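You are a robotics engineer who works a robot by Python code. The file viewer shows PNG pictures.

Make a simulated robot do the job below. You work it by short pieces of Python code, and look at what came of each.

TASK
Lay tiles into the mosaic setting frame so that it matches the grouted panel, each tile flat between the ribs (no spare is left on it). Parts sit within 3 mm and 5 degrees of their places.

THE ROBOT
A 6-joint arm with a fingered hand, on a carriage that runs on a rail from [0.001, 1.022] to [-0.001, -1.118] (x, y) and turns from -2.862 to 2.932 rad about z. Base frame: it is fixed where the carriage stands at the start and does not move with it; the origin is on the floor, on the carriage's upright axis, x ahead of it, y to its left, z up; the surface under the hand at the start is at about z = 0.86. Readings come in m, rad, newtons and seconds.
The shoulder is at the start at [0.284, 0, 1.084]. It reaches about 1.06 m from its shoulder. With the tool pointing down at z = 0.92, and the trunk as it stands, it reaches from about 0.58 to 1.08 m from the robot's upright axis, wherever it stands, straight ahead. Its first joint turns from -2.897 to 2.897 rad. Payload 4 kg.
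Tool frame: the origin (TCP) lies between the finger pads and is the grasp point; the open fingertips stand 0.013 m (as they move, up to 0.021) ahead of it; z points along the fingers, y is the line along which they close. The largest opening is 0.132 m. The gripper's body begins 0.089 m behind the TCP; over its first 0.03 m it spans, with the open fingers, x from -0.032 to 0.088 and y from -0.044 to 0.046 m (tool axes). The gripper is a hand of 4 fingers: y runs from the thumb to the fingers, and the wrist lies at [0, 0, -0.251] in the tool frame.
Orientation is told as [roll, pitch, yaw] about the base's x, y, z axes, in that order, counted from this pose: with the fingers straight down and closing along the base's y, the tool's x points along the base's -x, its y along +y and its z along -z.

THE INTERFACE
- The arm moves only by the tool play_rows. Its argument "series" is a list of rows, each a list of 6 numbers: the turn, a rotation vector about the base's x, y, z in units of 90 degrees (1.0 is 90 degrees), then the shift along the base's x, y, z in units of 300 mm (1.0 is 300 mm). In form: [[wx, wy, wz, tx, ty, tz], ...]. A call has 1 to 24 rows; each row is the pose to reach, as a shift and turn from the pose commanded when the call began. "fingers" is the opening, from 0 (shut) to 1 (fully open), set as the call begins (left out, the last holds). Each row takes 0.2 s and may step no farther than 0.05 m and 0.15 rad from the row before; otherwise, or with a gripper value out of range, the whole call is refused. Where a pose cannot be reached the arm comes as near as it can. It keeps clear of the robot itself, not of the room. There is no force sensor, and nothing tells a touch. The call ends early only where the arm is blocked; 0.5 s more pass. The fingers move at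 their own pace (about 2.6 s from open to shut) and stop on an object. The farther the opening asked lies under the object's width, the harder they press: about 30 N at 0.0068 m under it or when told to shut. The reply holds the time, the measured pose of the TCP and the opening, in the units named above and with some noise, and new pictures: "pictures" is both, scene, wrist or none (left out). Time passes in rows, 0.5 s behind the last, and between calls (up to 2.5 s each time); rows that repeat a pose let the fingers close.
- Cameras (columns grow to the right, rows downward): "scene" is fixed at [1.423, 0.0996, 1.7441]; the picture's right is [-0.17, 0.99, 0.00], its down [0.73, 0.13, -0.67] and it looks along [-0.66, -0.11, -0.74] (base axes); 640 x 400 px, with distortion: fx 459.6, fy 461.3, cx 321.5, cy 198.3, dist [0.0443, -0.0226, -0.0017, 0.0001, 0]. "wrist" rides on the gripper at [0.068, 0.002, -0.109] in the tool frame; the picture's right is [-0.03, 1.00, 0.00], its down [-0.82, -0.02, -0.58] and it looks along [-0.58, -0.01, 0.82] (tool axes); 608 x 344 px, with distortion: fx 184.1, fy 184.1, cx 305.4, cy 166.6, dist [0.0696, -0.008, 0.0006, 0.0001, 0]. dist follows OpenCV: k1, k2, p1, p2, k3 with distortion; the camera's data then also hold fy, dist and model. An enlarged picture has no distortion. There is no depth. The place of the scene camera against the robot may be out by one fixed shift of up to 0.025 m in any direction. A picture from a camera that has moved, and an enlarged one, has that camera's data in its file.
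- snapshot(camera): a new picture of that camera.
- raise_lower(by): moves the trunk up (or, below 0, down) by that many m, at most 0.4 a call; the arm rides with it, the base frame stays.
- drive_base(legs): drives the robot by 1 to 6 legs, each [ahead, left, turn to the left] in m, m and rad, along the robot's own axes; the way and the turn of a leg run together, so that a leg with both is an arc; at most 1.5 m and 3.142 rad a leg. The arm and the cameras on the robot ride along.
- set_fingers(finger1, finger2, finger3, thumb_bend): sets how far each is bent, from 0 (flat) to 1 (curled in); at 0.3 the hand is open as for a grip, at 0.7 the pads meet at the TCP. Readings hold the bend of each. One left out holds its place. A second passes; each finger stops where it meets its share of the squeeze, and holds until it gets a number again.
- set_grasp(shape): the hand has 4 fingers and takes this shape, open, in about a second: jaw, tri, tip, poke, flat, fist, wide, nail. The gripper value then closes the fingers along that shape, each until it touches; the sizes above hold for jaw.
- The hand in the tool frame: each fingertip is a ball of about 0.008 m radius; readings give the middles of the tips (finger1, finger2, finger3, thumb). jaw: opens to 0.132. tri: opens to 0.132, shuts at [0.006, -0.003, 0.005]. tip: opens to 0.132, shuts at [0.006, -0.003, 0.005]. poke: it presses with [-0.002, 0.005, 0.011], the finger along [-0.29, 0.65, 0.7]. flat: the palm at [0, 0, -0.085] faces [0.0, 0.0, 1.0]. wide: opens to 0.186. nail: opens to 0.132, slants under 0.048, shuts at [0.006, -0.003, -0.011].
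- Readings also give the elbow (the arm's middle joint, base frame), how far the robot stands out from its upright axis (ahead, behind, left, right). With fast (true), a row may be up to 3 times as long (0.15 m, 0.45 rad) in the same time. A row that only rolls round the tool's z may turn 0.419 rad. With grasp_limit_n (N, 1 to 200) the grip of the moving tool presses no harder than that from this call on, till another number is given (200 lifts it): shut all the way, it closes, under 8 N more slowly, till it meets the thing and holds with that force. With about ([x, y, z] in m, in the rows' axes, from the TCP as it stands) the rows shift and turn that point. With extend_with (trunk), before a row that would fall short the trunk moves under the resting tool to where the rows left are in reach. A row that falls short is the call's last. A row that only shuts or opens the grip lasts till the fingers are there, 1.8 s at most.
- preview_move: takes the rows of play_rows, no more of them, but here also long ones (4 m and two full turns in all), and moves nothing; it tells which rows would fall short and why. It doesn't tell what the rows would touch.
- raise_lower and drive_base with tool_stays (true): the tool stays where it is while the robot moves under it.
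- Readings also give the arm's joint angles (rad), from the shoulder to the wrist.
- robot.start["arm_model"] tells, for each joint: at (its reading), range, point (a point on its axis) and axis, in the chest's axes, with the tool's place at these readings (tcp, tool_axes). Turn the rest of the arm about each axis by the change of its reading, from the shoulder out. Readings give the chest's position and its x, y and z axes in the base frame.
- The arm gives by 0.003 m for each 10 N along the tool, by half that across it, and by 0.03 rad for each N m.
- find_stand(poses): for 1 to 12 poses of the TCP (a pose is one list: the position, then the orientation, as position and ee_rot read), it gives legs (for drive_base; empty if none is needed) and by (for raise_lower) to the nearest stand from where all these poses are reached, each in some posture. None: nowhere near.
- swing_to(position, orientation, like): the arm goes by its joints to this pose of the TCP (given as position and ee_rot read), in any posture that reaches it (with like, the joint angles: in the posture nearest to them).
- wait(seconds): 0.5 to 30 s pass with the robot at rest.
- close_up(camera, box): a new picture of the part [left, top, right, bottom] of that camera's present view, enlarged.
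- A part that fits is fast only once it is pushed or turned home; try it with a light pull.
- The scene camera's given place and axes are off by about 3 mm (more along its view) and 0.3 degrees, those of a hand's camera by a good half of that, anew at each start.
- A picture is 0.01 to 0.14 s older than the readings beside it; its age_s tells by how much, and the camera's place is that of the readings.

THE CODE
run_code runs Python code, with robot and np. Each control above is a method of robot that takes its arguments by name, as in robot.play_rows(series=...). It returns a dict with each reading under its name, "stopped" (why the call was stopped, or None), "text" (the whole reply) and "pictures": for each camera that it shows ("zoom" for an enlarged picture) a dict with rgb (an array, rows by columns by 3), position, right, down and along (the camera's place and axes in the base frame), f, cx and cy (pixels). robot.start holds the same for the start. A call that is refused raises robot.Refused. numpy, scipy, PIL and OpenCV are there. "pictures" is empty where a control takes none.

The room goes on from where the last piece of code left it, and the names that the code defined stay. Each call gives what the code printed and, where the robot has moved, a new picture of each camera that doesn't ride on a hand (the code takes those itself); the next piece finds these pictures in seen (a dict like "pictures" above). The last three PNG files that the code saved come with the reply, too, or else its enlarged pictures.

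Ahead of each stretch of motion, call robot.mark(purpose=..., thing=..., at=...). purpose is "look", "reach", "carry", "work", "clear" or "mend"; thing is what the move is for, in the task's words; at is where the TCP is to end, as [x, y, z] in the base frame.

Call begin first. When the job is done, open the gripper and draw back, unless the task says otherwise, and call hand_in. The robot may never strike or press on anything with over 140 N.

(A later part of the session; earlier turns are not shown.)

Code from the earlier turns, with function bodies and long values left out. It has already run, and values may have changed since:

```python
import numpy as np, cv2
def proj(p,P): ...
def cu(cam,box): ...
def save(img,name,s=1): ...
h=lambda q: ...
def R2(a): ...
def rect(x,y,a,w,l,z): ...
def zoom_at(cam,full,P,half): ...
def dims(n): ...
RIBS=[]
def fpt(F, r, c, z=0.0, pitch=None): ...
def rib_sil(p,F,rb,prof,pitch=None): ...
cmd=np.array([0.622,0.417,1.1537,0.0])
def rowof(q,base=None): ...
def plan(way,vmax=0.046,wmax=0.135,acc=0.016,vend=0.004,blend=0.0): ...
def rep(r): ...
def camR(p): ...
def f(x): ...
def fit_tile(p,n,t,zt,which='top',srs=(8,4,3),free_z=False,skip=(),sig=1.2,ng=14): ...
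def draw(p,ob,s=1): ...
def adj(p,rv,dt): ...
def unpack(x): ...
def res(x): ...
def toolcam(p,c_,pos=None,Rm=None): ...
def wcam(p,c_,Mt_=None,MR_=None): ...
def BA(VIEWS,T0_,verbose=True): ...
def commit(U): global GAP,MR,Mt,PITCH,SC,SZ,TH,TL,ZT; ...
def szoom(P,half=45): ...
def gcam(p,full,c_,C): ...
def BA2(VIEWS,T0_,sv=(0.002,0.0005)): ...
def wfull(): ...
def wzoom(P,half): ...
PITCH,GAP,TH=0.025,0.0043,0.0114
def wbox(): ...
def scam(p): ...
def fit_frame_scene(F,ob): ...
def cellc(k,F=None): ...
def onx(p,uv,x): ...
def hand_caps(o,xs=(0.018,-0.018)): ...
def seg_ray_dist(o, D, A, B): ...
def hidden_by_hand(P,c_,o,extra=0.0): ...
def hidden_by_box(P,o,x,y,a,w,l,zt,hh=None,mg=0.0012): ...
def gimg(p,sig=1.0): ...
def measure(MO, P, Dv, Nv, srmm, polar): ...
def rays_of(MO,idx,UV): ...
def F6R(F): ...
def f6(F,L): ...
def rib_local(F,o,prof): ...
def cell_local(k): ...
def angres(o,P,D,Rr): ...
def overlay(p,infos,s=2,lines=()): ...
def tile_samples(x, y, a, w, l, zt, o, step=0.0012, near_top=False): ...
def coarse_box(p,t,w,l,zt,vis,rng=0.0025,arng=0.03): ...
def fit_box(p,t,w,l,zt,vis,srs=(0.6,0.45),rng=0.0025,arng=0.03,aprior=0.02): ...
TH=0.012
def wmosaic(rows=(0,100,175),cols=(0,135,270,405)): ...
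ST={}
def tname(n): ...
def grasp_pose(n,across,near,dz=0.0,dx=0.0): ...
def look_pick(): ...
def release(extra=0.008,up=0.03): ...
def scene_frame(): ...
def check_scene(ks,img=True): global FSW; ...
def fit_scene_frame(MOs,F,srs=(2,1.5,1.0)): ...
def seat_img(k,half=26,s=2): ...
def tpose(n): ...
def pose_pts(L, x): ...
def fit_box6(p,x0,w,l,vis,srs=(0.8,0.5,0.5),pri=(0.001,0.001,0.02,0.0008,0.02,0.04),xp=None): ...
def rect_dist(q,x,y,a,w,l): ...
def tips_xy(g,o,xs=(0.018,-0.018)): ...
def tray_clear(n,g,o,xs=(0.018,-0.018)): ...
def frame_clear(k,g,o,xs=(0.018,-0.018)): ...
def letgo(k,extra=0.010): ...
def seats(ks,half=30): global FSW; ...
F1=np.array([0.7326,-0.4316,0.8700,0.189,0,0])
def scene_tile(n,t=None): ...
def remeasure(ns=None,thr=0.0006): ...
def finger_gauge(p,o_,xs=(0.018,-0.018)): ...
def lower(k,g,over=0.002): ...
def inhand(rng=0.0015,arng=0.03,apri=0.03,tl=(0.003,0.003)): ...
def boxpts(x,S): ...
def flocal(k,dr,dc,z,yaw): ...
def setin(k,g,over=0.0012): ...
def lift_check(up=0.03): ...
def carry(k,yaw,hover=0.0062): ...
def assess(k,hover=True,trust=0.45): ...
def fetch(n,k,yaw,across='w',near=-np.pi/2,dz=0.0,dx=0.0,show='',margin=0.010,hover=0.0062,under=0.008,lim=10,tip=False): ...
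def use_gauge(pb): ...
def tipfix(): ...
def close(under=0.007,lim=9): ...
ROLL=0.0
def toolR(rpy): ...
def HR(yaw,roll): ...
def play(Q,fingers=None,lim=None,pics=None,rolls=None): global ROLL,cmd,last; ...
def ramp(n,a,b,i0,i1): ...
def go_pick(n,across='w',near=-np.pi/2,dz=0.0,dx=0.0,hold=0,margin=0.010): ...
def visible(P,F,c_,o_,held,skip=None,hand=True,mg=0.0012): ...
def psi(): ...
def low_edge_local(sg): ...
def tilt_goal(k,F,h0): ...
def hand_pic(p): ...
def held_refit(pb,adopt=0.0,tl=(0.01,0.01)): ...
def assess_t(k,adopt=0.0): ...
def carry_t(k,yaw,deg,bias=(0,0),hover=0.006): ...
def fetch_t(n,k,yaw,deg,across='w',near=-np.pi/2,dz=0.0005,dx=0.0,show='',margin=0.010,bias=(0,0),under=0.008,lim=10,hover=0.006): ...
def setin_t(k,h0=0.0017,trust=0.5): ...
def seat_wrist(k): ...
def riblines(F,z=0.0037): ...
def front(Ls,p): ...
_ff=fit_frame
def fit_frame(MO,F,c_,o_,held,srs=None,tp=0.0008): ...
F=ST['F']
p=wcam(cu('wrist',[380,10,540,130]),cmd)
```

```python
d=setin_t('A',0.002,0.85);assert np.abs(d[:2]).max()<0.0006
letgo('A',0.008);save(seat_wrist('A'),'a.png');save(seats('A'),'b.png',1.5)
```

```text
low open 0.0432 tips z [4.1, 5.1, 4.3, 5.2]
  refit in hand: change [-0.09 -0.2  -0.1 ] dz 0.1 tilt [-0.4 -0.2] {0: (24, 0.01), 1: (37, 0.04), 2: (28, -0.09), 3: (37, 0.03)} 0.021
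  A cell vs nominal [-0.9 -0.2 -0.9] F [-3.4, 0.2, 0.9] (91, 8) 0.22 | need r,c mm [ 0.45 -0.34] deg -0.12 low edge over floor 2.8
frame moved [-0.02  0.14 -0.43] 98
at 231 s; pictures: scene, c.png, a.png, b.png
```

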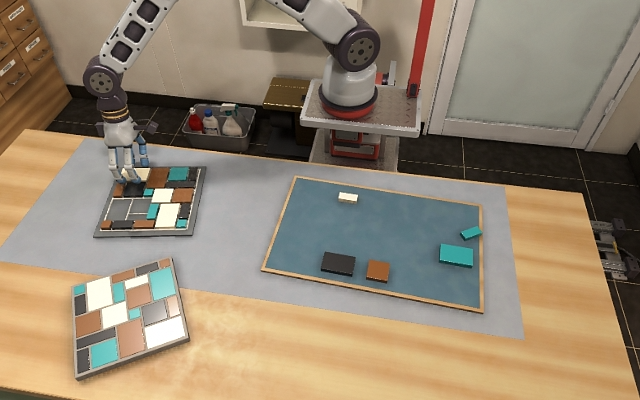

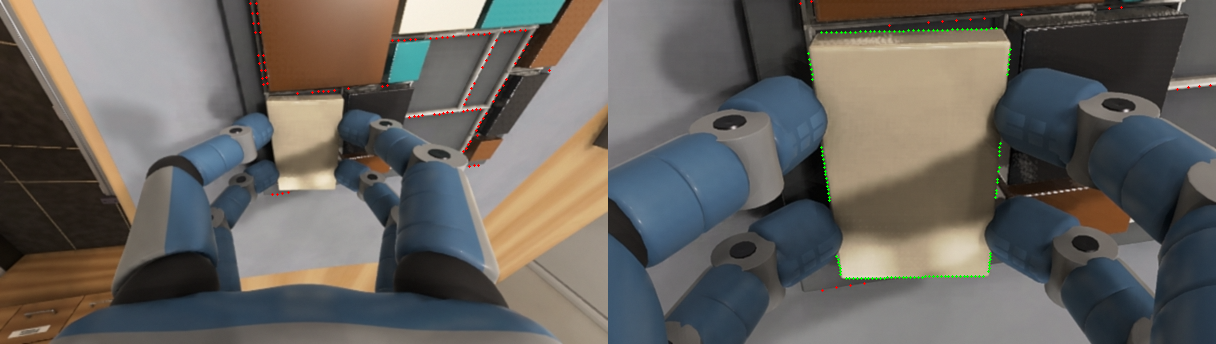

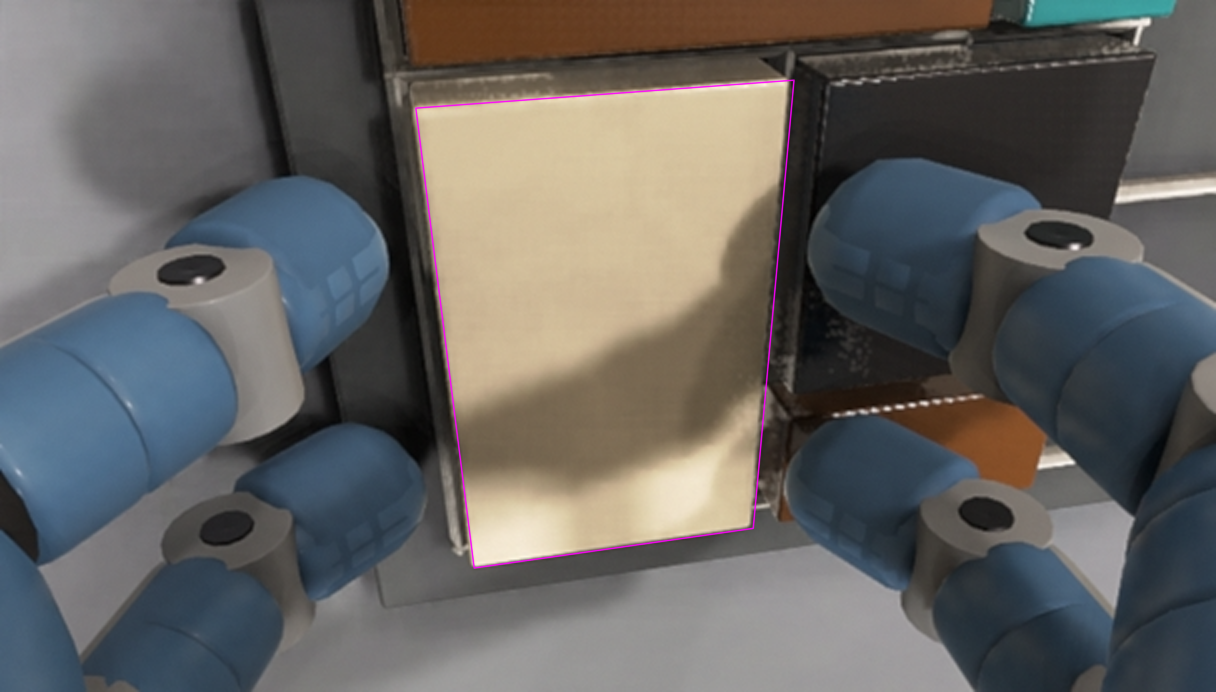

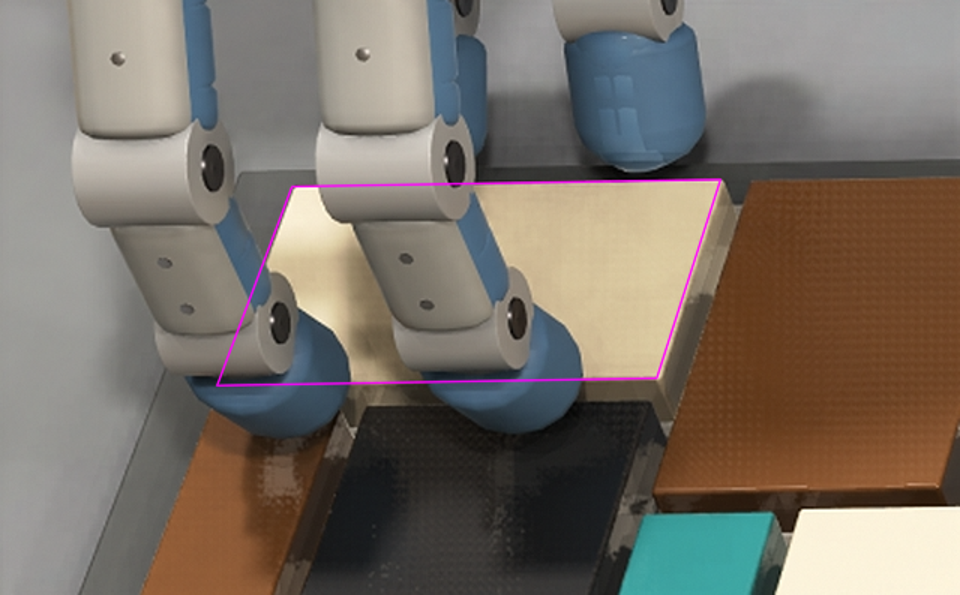

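```python
_tg=tilt_goal
def tilt_goal(k,F,h0):
    g=_tg(k,F,h0)
    if F is F1:
        T=ST['tilt'];g[:2]+=R2(F[3]+T['yaw'])@np.array([0,-0.0037*np.sin(T['roll'])])
    return g
d=fetch_t('w12','M',-np.pi/2,16.5,dz=0.0003,show='A',under=0.005,lim=8)
F=ST['F'];p=wcam(cu('wrist',[215,40,415,153]),cmd);save(overlay(p,[],2.2,front(riblines(F),p)),'c.png')
```

```text
tray clearance (np.float64(149.7), 'k23')
pick w12 open 0.0313 off [ 6.0e-02 -6.9e-01  9.0e+01] {0: (37, -0.09), 1: (16, -0.09), 2: (37, -0.08), 3: (16, -0.12)} tips z [5.1, 5.7, 4.8, 5.3]
frame moved [-0.02  0.14 -0.43] 98
  closed 0.0206 [[17.3, 15.3, 5.1], [-18.9, 15.5, 3.4], [-17.6, -16.4, 4.9], [17.6, -17.2, 3.7]]
  in hand [0.21, -0.17, 91.1] hz -2.2 tilt [ 0.  -0.1] {0: (15, -0.02), 1: (16, 0.02), 2: (16, -0.01), 3: (15, 0.03)} 0.02
  hover open 0.0203 rot [0.287, 0.001, -1.399] err [-0.5 -1.5  0.2]
  refit in hand: change [-0.08  0.52 -0.43] dz 0.0 tilt [0.  0.3] {0: (16, -0.15), 1: (16, 0.06), 2: (15, -0.18), 3: (15, 0.07)} 0.028
  M cell vs nominal [-0.8 -0.5 -0.1] F [-6.0, 0.4, -1.4] (55, 47) 0.48 | need r,c mm [ 0.2 -0.3] deg -0.34 low edge over floor 6.1
at 240 s; pictures: scene, a.png, b.png, c.png
```

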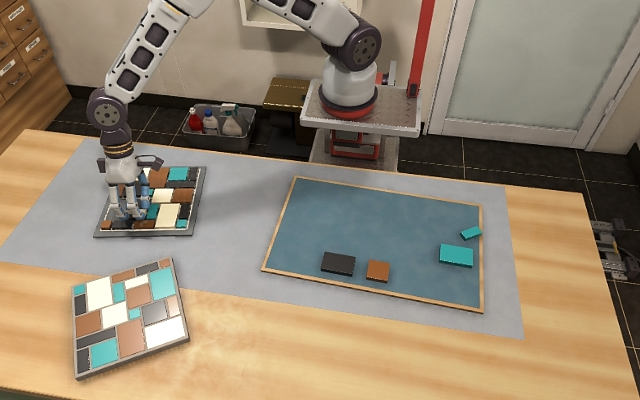

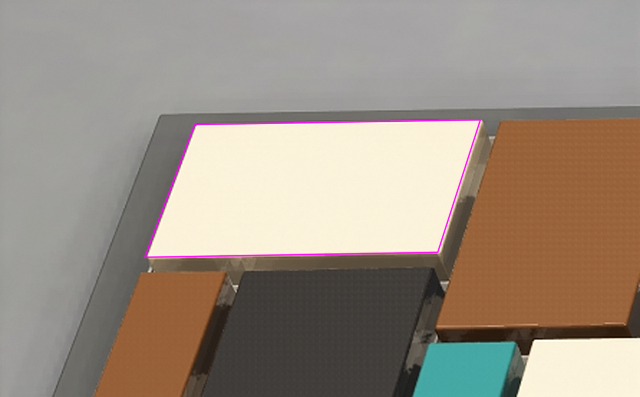

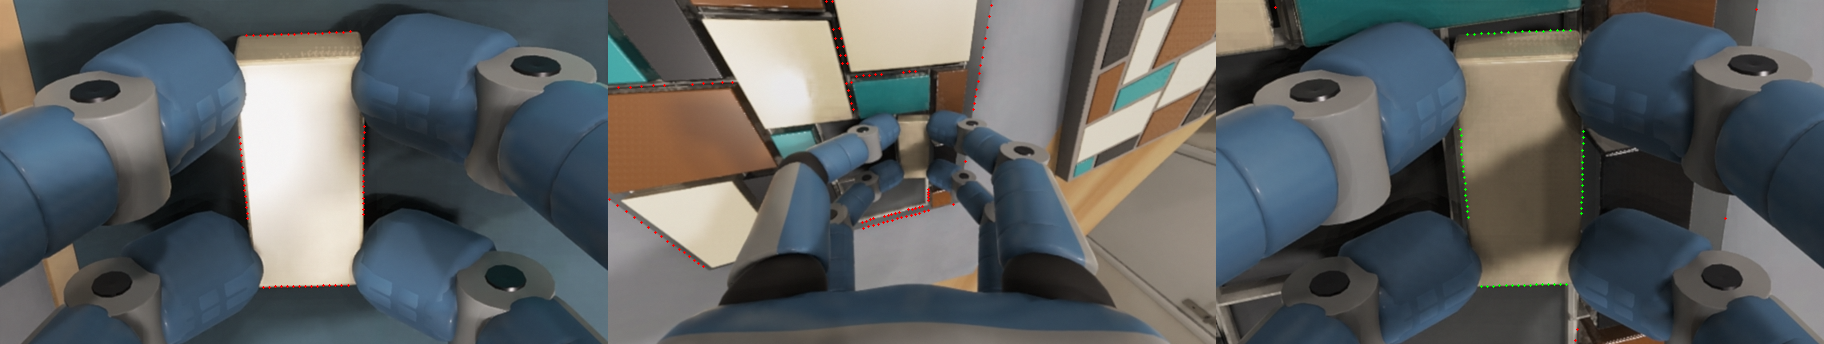

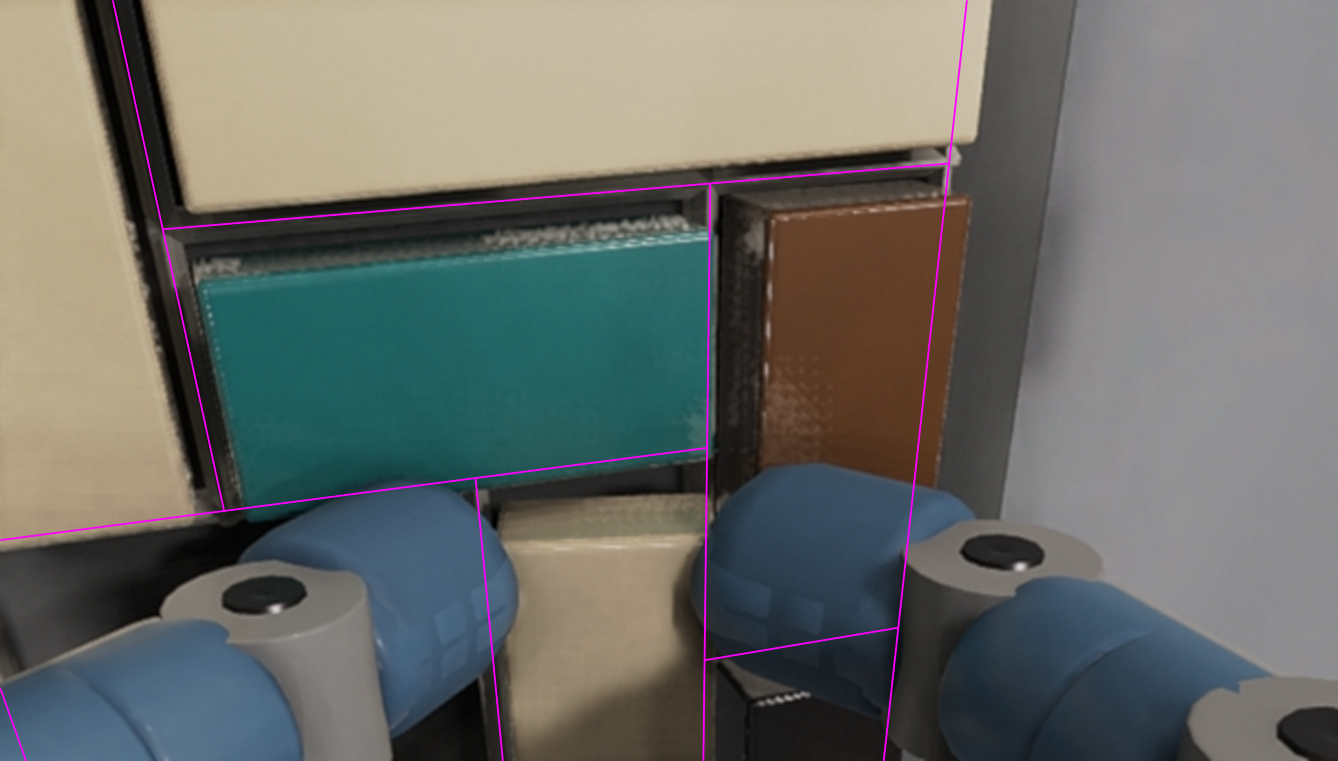

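```python
ST['off']+=[0,0.00035,-0.004]
d=setin_t('M',0.002,0.6);save(szoom(np.r_[cmd[:2],0.885],28)['rgb'],'a.png',2);save(wbox()['rgb'],'b.png',2)
```

```text
low open 0.0203 tips z [5.1, 3.4, 4.9, 4.1]
  refit in hand: change [-0.2  -0.12  0.18] dz 0.2 tilt [ 0.  -0.1] {0: (13, 0.09), 1: (15, 0.03), 2: (15, 0.08), 3: (15, 0.03)} 0.021
  M cell vs nominal [-1.2 -0.6 -0.6] F [-5.3, 0.8, -1.4] (52, 46) 0.42 | need r,c mm [-0.31 -0.12] deg -0.1 low edge over floor 2.6
at 241 s; pictures: scene, c.png, a.png, b.png
```

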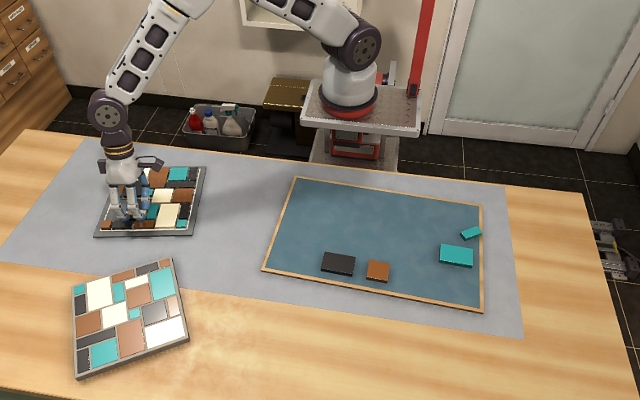

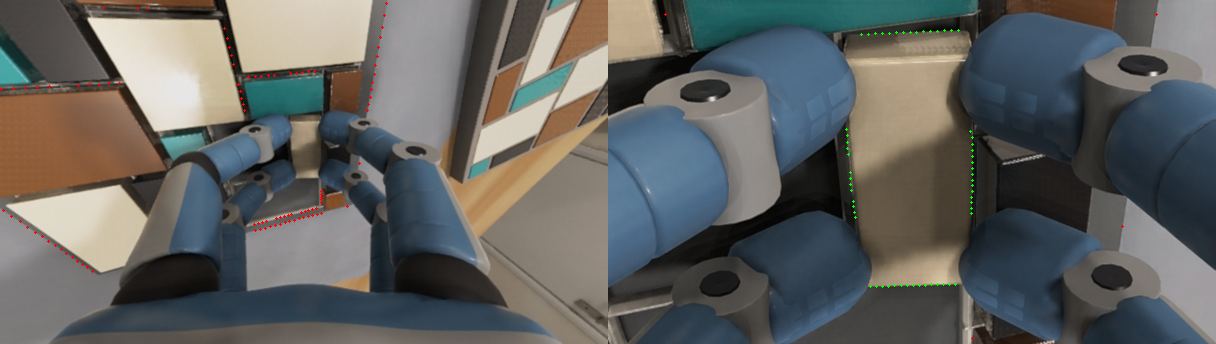

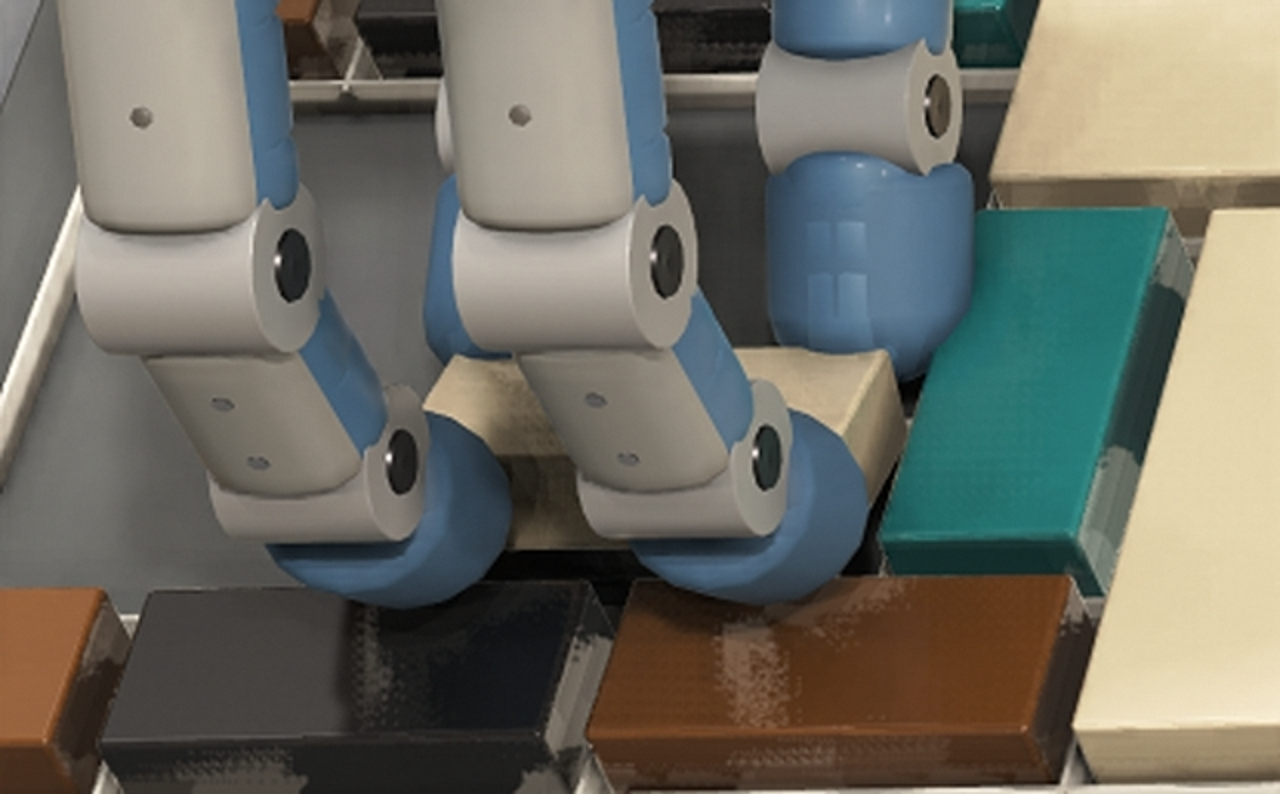

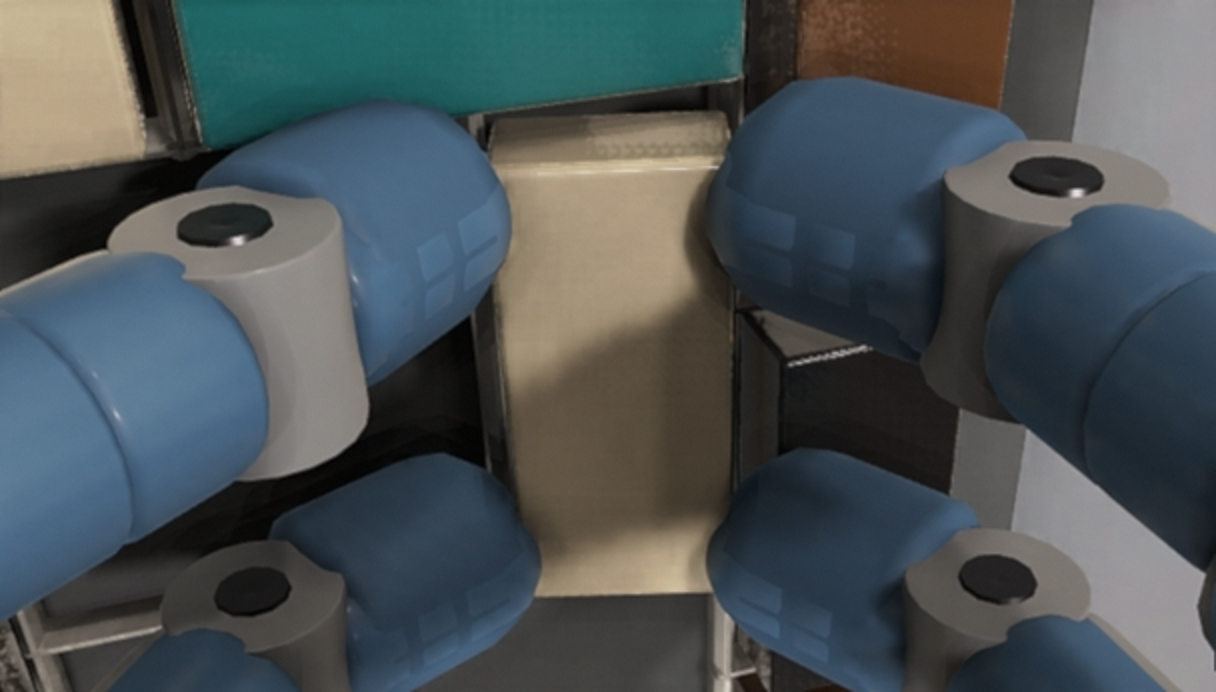

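```python
play([cmd+np.r_[R2(F1[3])@[-0.0003,-0.0001],-0.0006,0]])
letgo('M',0.007);save(seat_wrist('M'),'a.png');save(seats('M'),'b.png',1.5)
```

```text
frame moved [-0.02  0.18 -0.46] 59
at 243 s; pictures: scene, a.png, b.png
```

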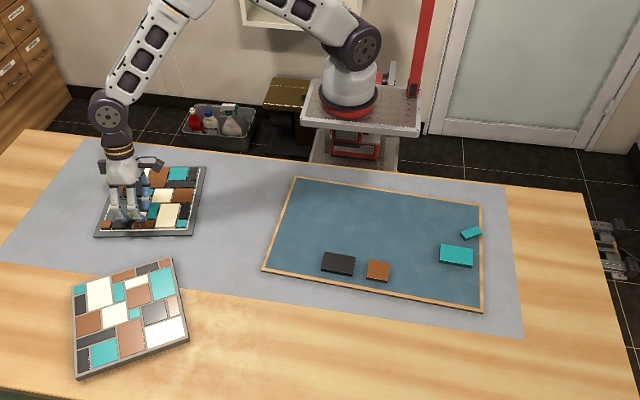

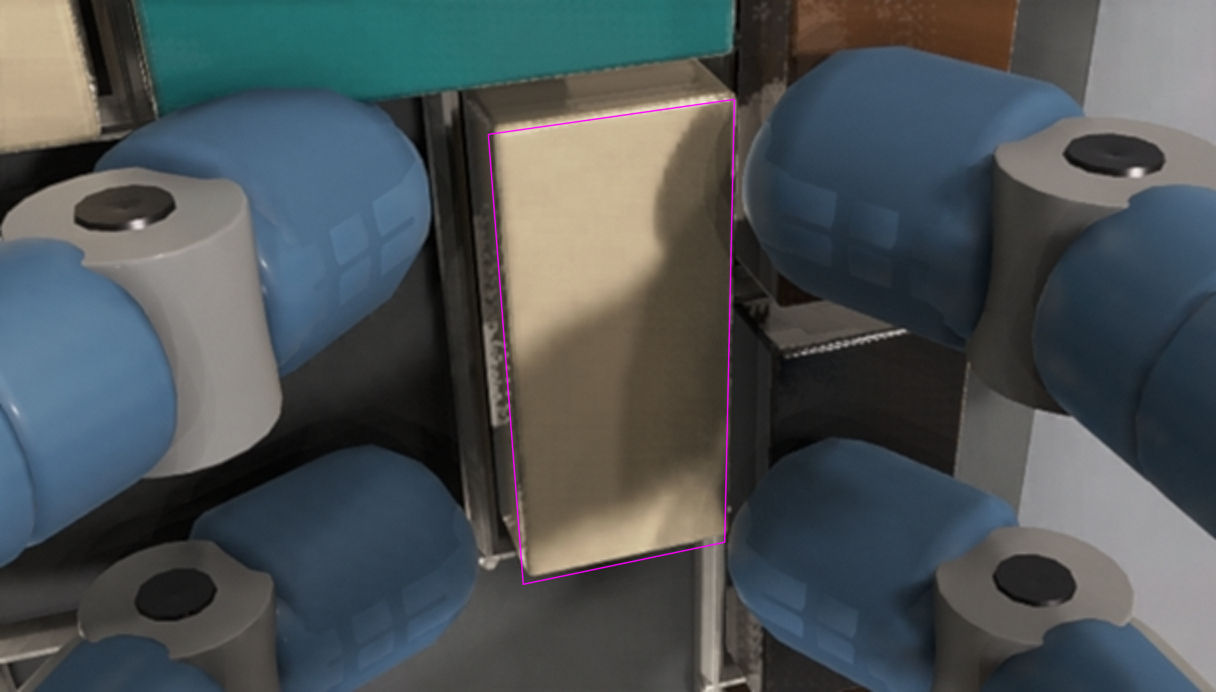

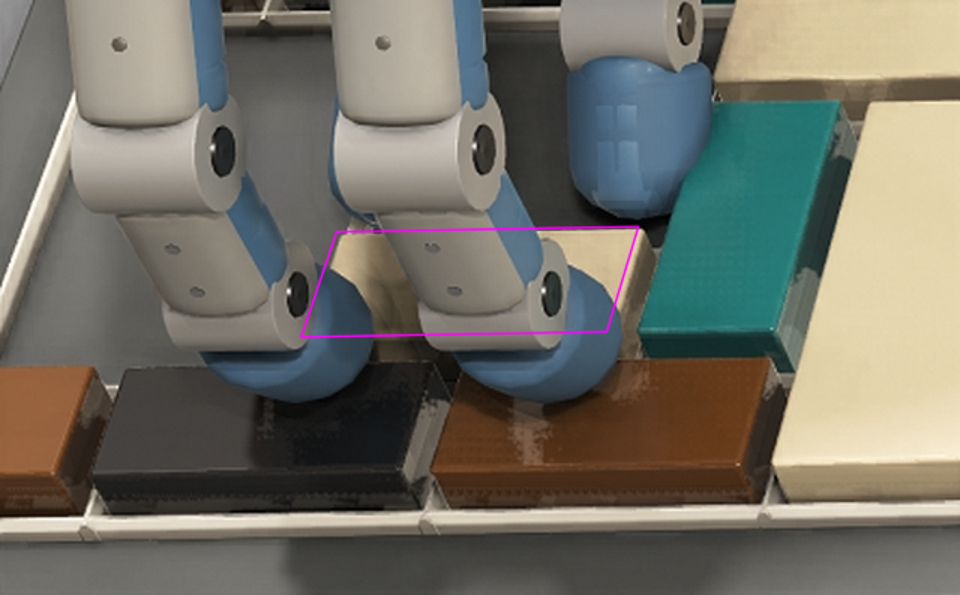

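```python
play(plan([cmd+[0,0,0.022,0]],acc=0.011,vend=0.012))
d=fetch_t('b22a','L',0,11,across='l',near=0,dz=0.0003,show='M',bias=(0.0002,0))
F=ST['F'];p=wcam(cu('wrist',[190,20,420,150]),cmd);save(overlay(p,[],2.2,front(riblines(F),p)),'c.png')
```

```text
tray clearance (np.float64(17.4), 'k23')
pick b22a open 0.0548 off [-0.8  -1.32  0.21] {0: (37, -0.08), 1: (23, -0.14), 2: (37, -0.11), 3: (26, -0.08)} tips z [4.8, 4.1, 5.2, 5.8]
frame moved [-0.01  0.14 -0.34] 83
  closed 0.042 [[18.1, 28.4, 4.5], [-17.8, 28.6, 4.9], [-17.5, -27.8, 5.1], [18.4, -28.3, 5.3]]
  in hand [-0.38, 0.32, -0.3] hz -2.6 tilt [-0.7 -0. ] {0: (36, -0.01), 1: (14, -0.15), 2: (35, 0.01), 3: (15, -0.05)} 0.017
  hover open 0.042 rot [0.188, -0.003, 0.191] err [ 0.4 -0.3  0.4]
  refit in hand: change [-0.05 -0.57 -0.11] dz 0.3 tilt [-1.   0.4] {0: (37, -0.05), 1: (7, 0.1), 2: (35, -0.04), 3: (14, 0.13)} 0.013
  L cell vs nominal [-1.  -1.1 -1.3] F [4.8, 0.4, -2.0] (69, 38) 0.44 | need r,c mm [-1.17 -0.14] deg 0.27 low edge over floor 7.3
at 253 s; pictures: scene, a.png, b.png, c.png
```

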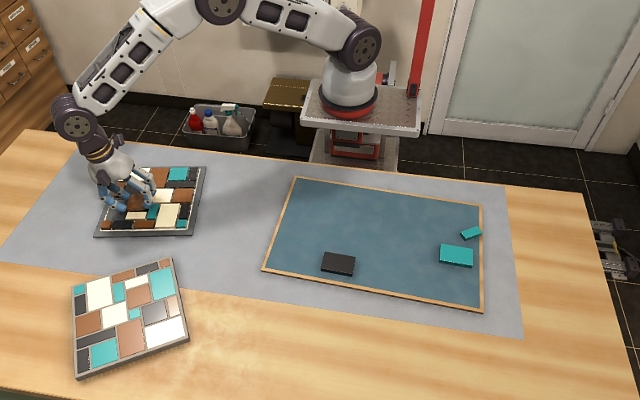

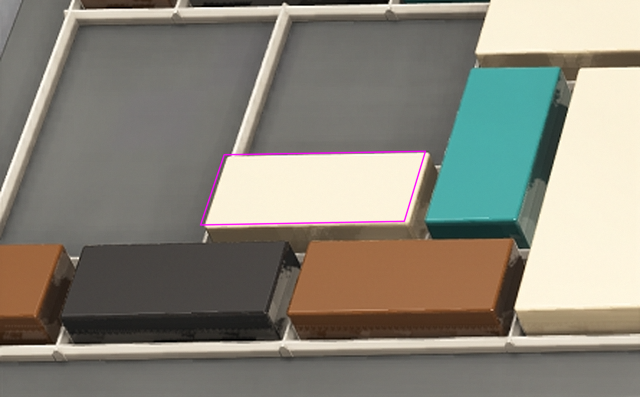

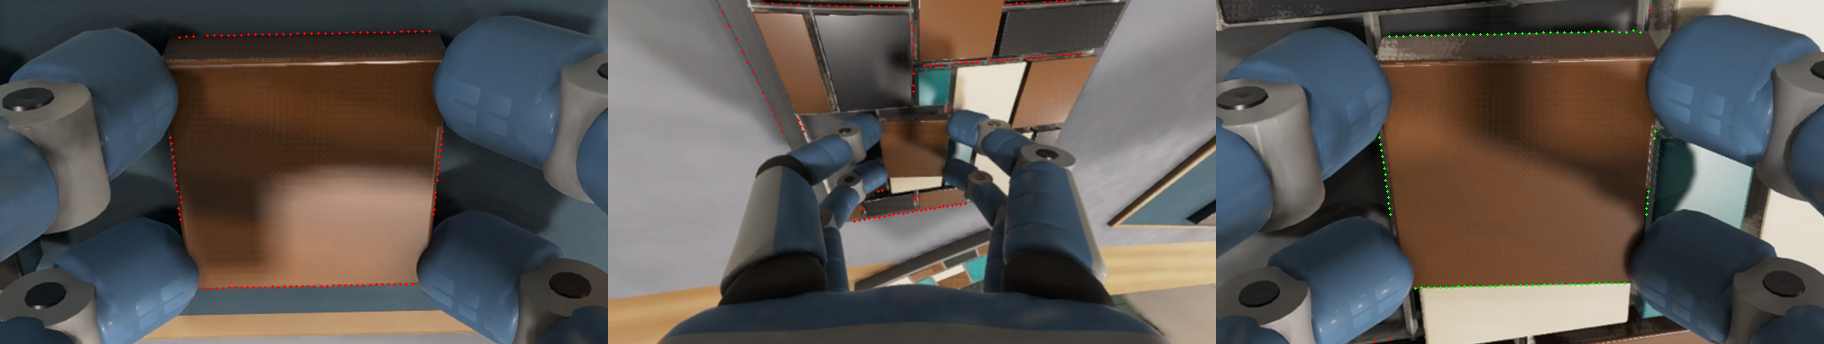

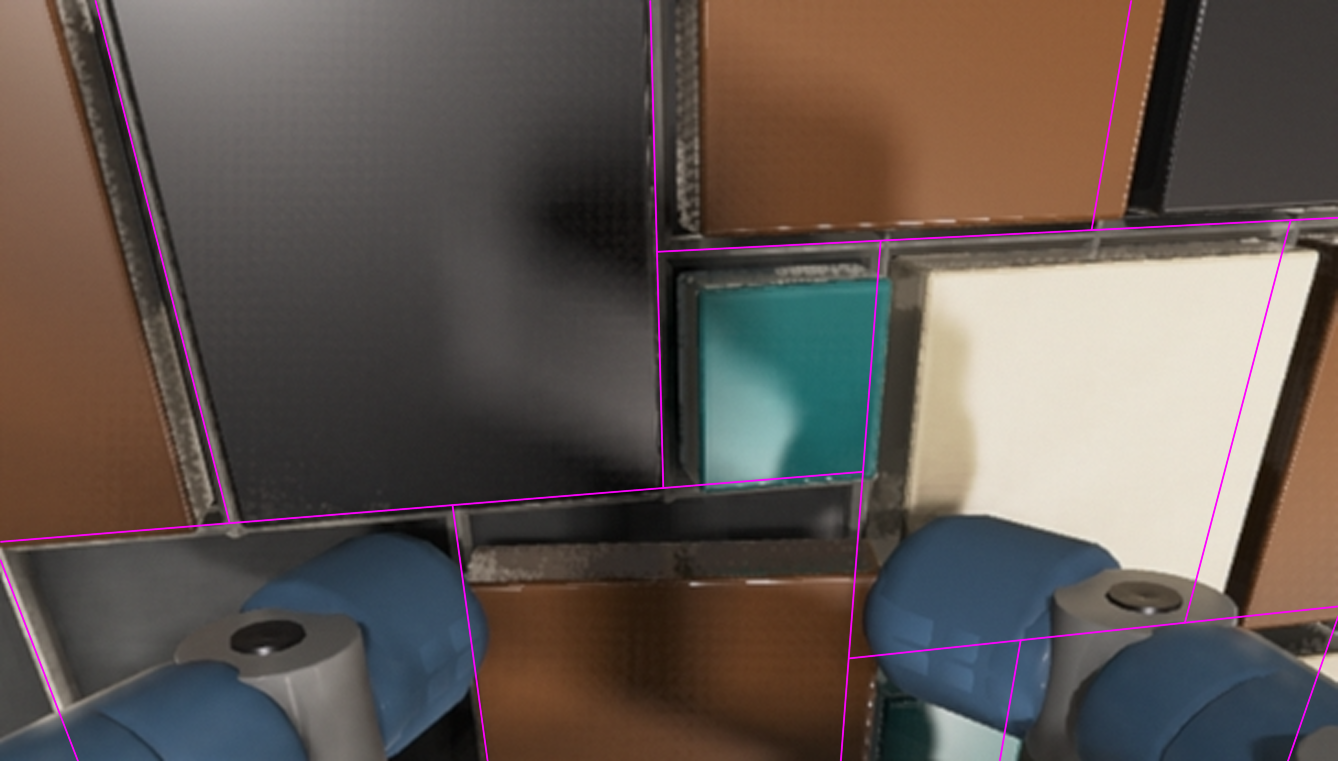

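```python
ST['off'][1]=0.00015;ST['tilt']['bias']=(0.0002,0.0002)
g=tilt_goal('L',F1,0.0048);g=g+0.65*(tilt_goal('L',ST['F'],0.0048)-g);play([g])
d=assess_t('L');F=ST['F']
p=wcam(cu('wrist',[215,45,400,150]),cmd);q=dict(p);q['rgb']=(255*(p['rgb']/255.)**0.6).astype(np.uint8)
ims=overlay(q,[],2.4)
for a in range(2,5):
    for b in range(0,7):
        uv=(proj(p,f6(F,np.array([(a-4)*PITCH,(b-4)*PITCH,0.0037])))+.5)*2.4-.5;cv2.circle(ims,(int(round(uv[0])),int(round(uv[1]))),2,(255,0,255),-1)
save(ims,'c.png');save(ST['img'],'b.png')
```

```text
refit in hand: change [ 0.05 -0.45 -0.04] dz 0.2 tilt [-1.  -0.1] {0: (37, -0.06), 1: (7, 0.12), 2: (35, -0.08), 3: (15, 0.22)} 0.013
  L cell vs nominal [-0.8 -0.8 -1.1] F [-0.9, 0.3, -2.1] (68, 39) 0.46 | need r,c mm [-0.18  0.19] deg -0.23 low edge over floor 5.1
at 254 s; pictures: scene, c.png, b.png
```

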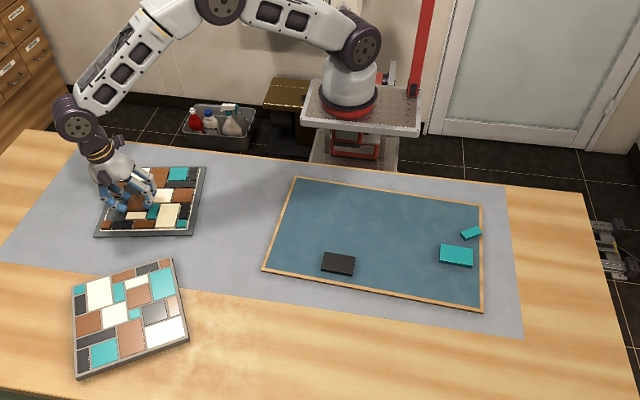

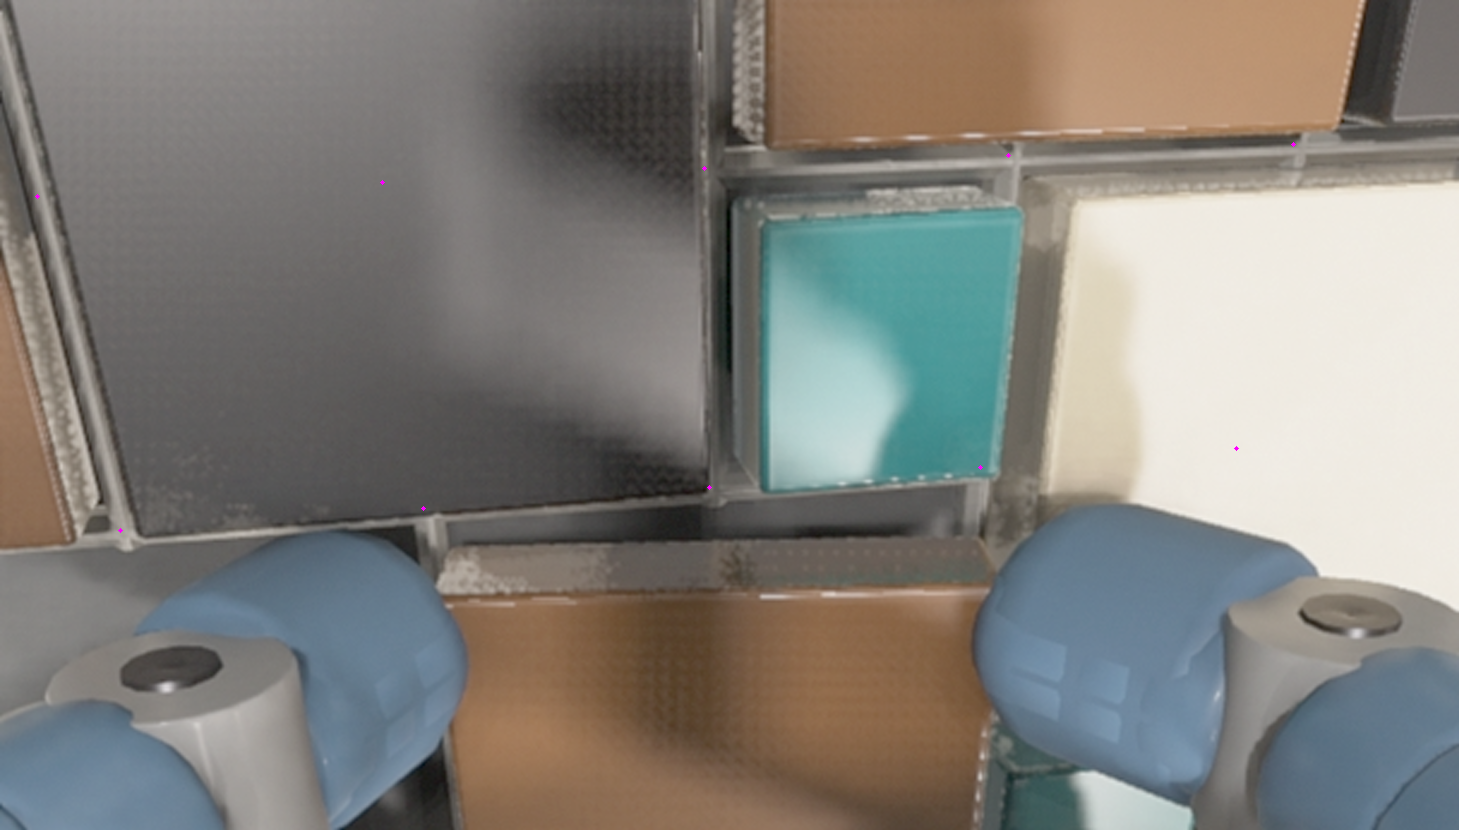

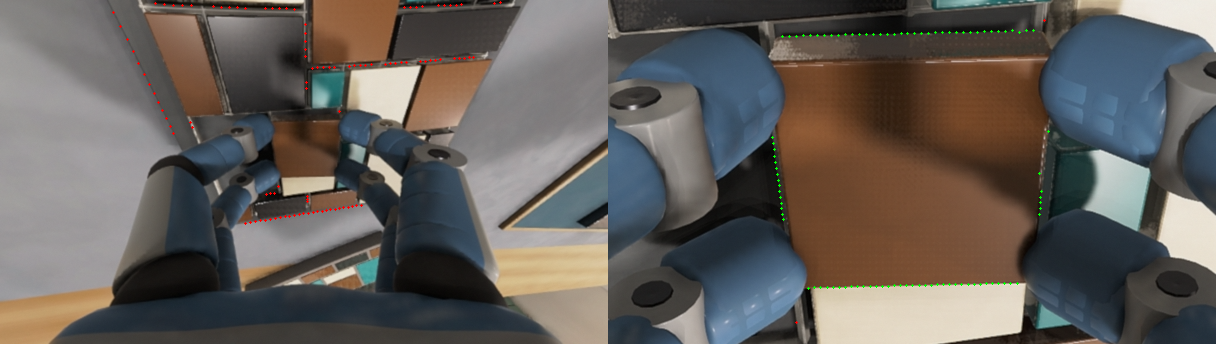

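```python
ST['tilt']['bias']=(0.00015,0.00045)
g=cmd+np.r_[R2(F1[3])@[-0.0002,0.0004],-0.0034,-0.002];a=g.copy();a[2]=cmd[2]-0.0006
r=play([a,(a+g)/2,g]);print(r['opening'],r['fingertips']);d=assess_t('L');save(ST['img'],'c.png');assert np.abs(d[:2]).max()<0.0006
letgo('L',0.008);save(seat_wrist('L'),'a.png');save(seats('L'),'b.png',1.5)
```

```text
0.042 [[0.0181, 0.0284, 0.0045], [-0.0184, 0.0281, 0.0052], [-0.0175, -0.0278, 0.0051], [0.0184, -0.0283, 0.0053]]
  refit in hand: change [ 0.27 -0.93 -0.12] dz -0.1 tilt [-1.5 -0.4] {0: (37, -0.01), 1: (12, -0.03), 2: (33, -0.0), 3: (13, -0.03)} 0.019
  L cell vs nominal [-1.1 -0.1 -0.8] F [-5.4, 0.3, 0.4] (39, 17) 0.11 | need r,c mm [-0.23  0.74] deg -0.37 low edge over floor 1.3
Traceback (most recent call last):
  File "code90", line 4, in <module>
    r=play([a,(a+g)/2,g]);print(r['opening'],r['fingertips']);d=assess_t('L');save(ST['img'],'c.png');assert np.abs(d[:2]).max()<0.0006
                                                                                                             ^^^^^^^^^^^^^^^^^^^^^^^^^^
AssertionError
at 255 s; pictures: scene, c.png
```

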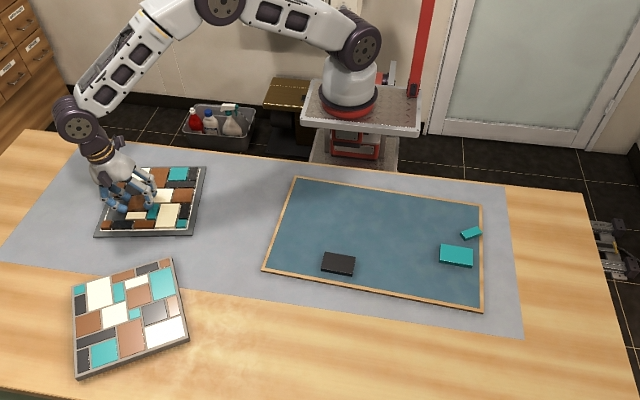

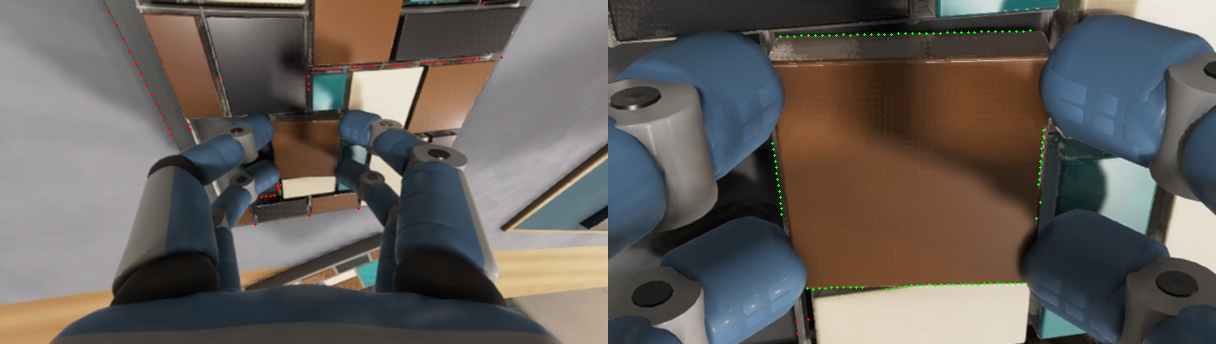

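```python
def crossings(F,box,rs,cs):
    p=wcam(cu('wrist',box),cmd);q=dict(p);q['rgb']=(255*(p['rgb']/255.)**0.6).astype(np.uint8);ims=overlay(q,[],2.4)
    for a in rs:
        for b in cs:
            uv=(proj(p,f6(F,np.array([(a-4)*PITCH,(b-4)*PITCH,0.0037])))+.5)*2.4-.5;cv2.circle(ims,(int(round(uv[0])),int(round(uv[1]))),2,(255,0,255),-1)
    return ims,p
ims,p=crossings(ST['F'],[215,45,400,150],range(2,5),range(7));save(ims,'a.png')
```

```text
at 255 s; pictures: a.png
```

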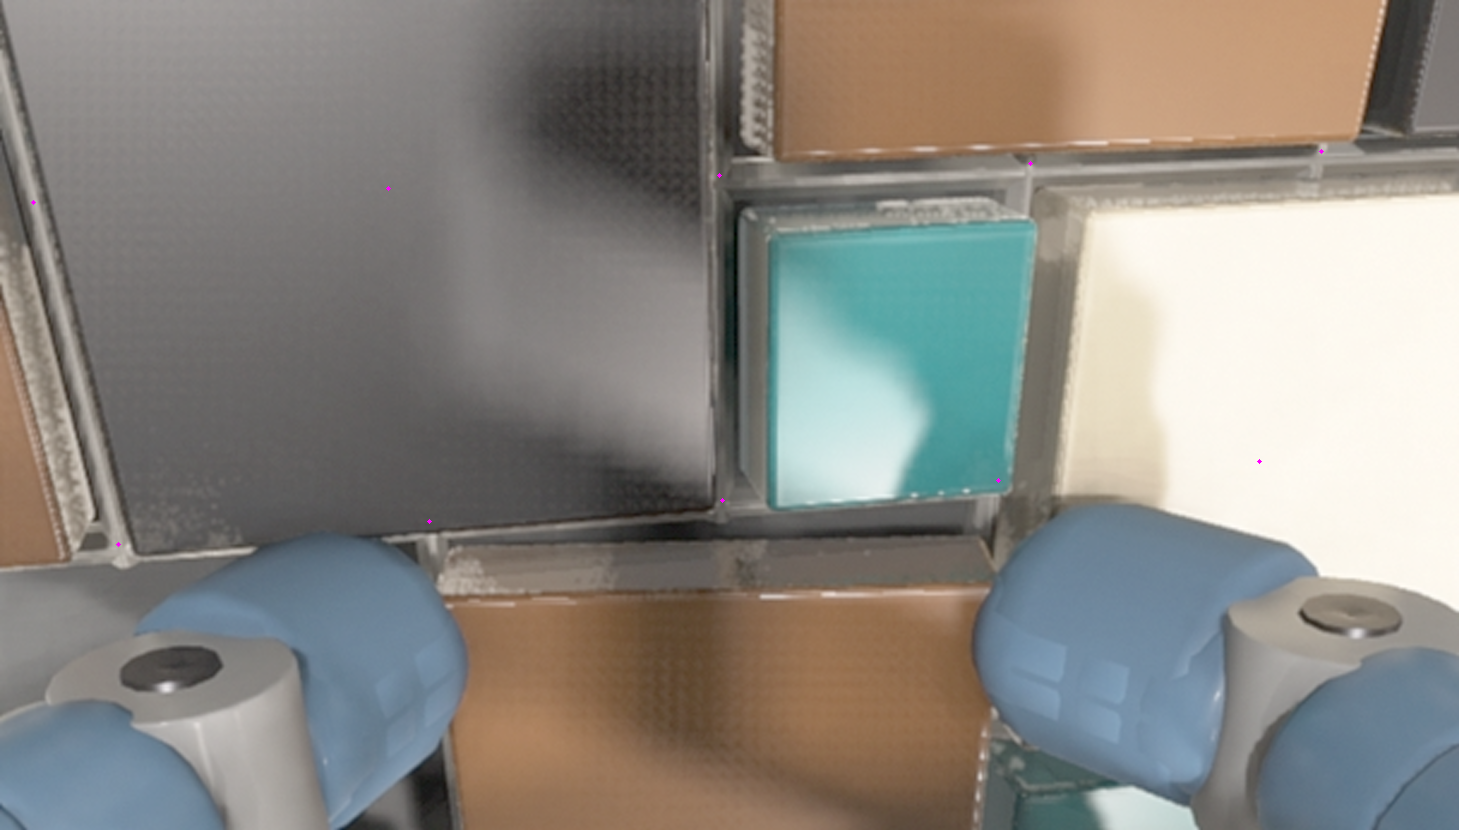

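```python
letgo('L',0.008); save(seat_wrist('L'),'a.png'); save(seats('L'),'b.png',1.5)
print(cmd, ROLL)
```

```text
frame moved [-0.02  0.18 -0.45] 55
[ 0.76216236 -0.45500896  0.88924518  0.19524242] 0.19198621771937624
at 256 s; pictures: scene, a.png, b.png
```

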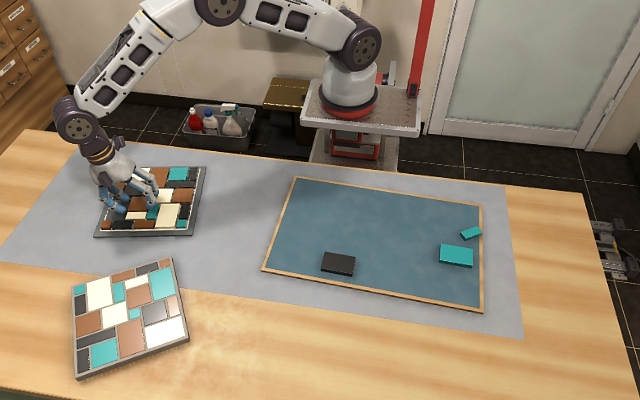

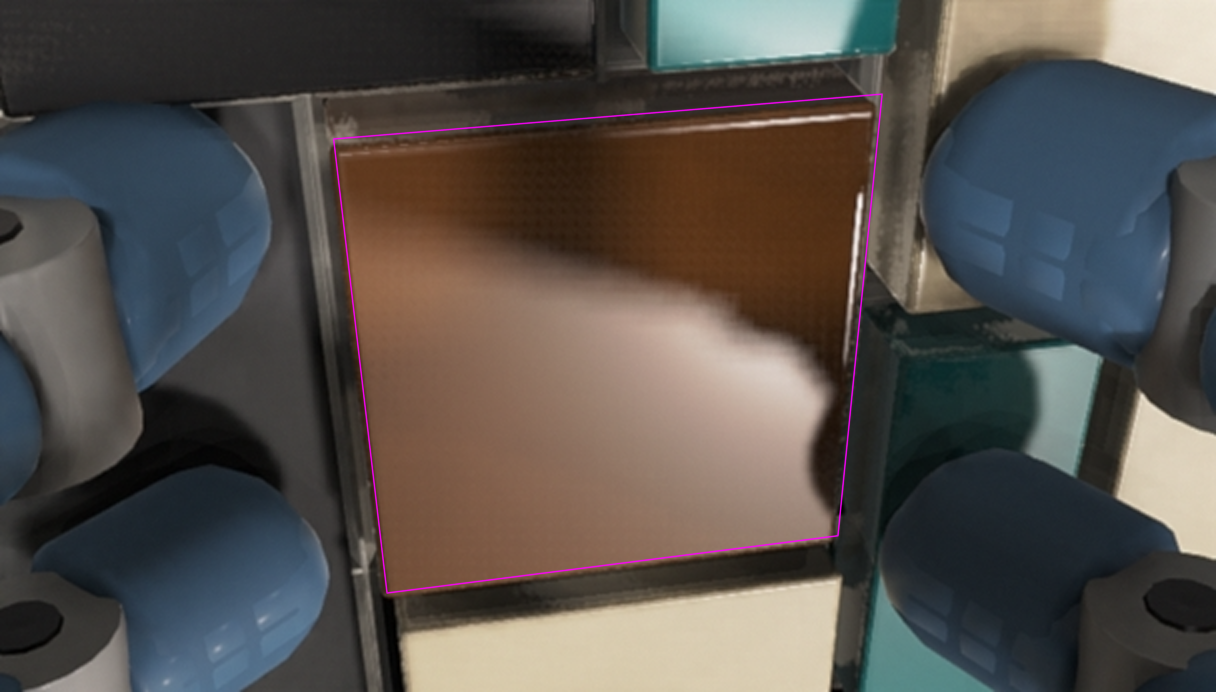

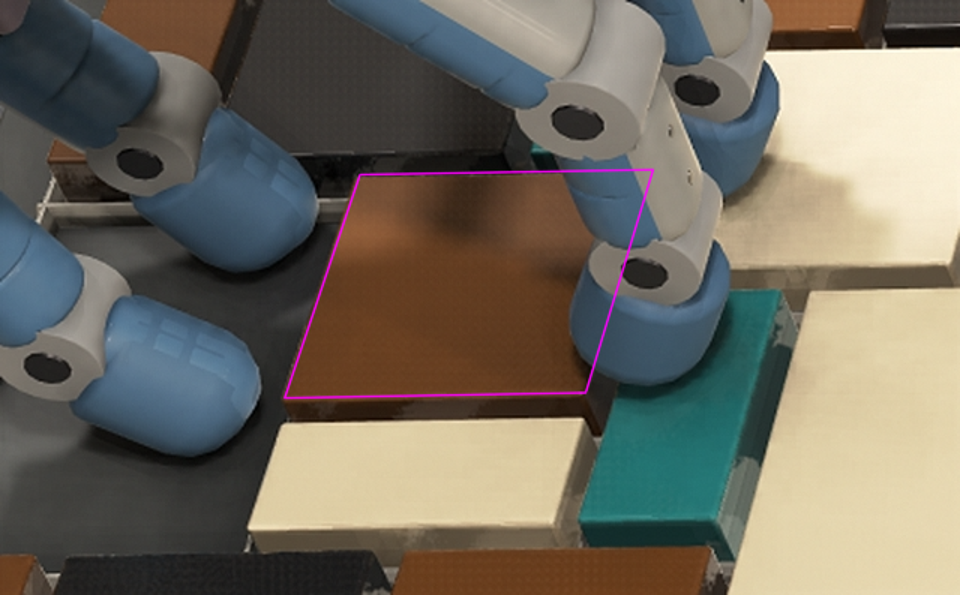

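```python
import inspect
n='t23';w,l=dims(n);print(tpose(n),w,l,tpose('t12b'))
for dx in (0,-0.003,0.003):
  for m in (0.010,0.008):
    g=grasp_pose(n,'w',-np.pi/2,0.0,dx);print(dx,m,g.round(4),tray_clear(n,g,w+m))
p=cu('scene',[420,215,500,280]);save(p['rgb'],'a.png')
p=cu('scene',[60,250,200,385]);save(p['rgb'],'b.png')
```

```text
[ 0.78942913  0.31023498 -0.04827137] 0.046 0.07100000000000001 [0.72061103 0.34615136 0.55496949]
0 0.01 [ 0.7894  0.3102  0.8848 -1.6191] (np.float64(12.9), 't12b')
0 0.008 [ 0.7894  0.3102  0.8848 -1.6191] (np.float64(13.9), 't12b')
-0.003 0.01 [ 0.7896  0.3132  0.8848 -1.6191] (np.float64(12.9), 't12b')
-0.003 0.008 [ 0.7896  0.3132  0.8848 -1.6191] (np.float64(13.9), 't12b')
0.003 0.01 [ 0.7893  0.3072  0.8848 -1.6191] (np.float64(13.6), 't12b')
0.003 0.008 [ 0.7893  0.3072  0.8848 -1.6191] (np.float64(14.5), 't12b')
at 256 s; pictures: a.png, b.png
```

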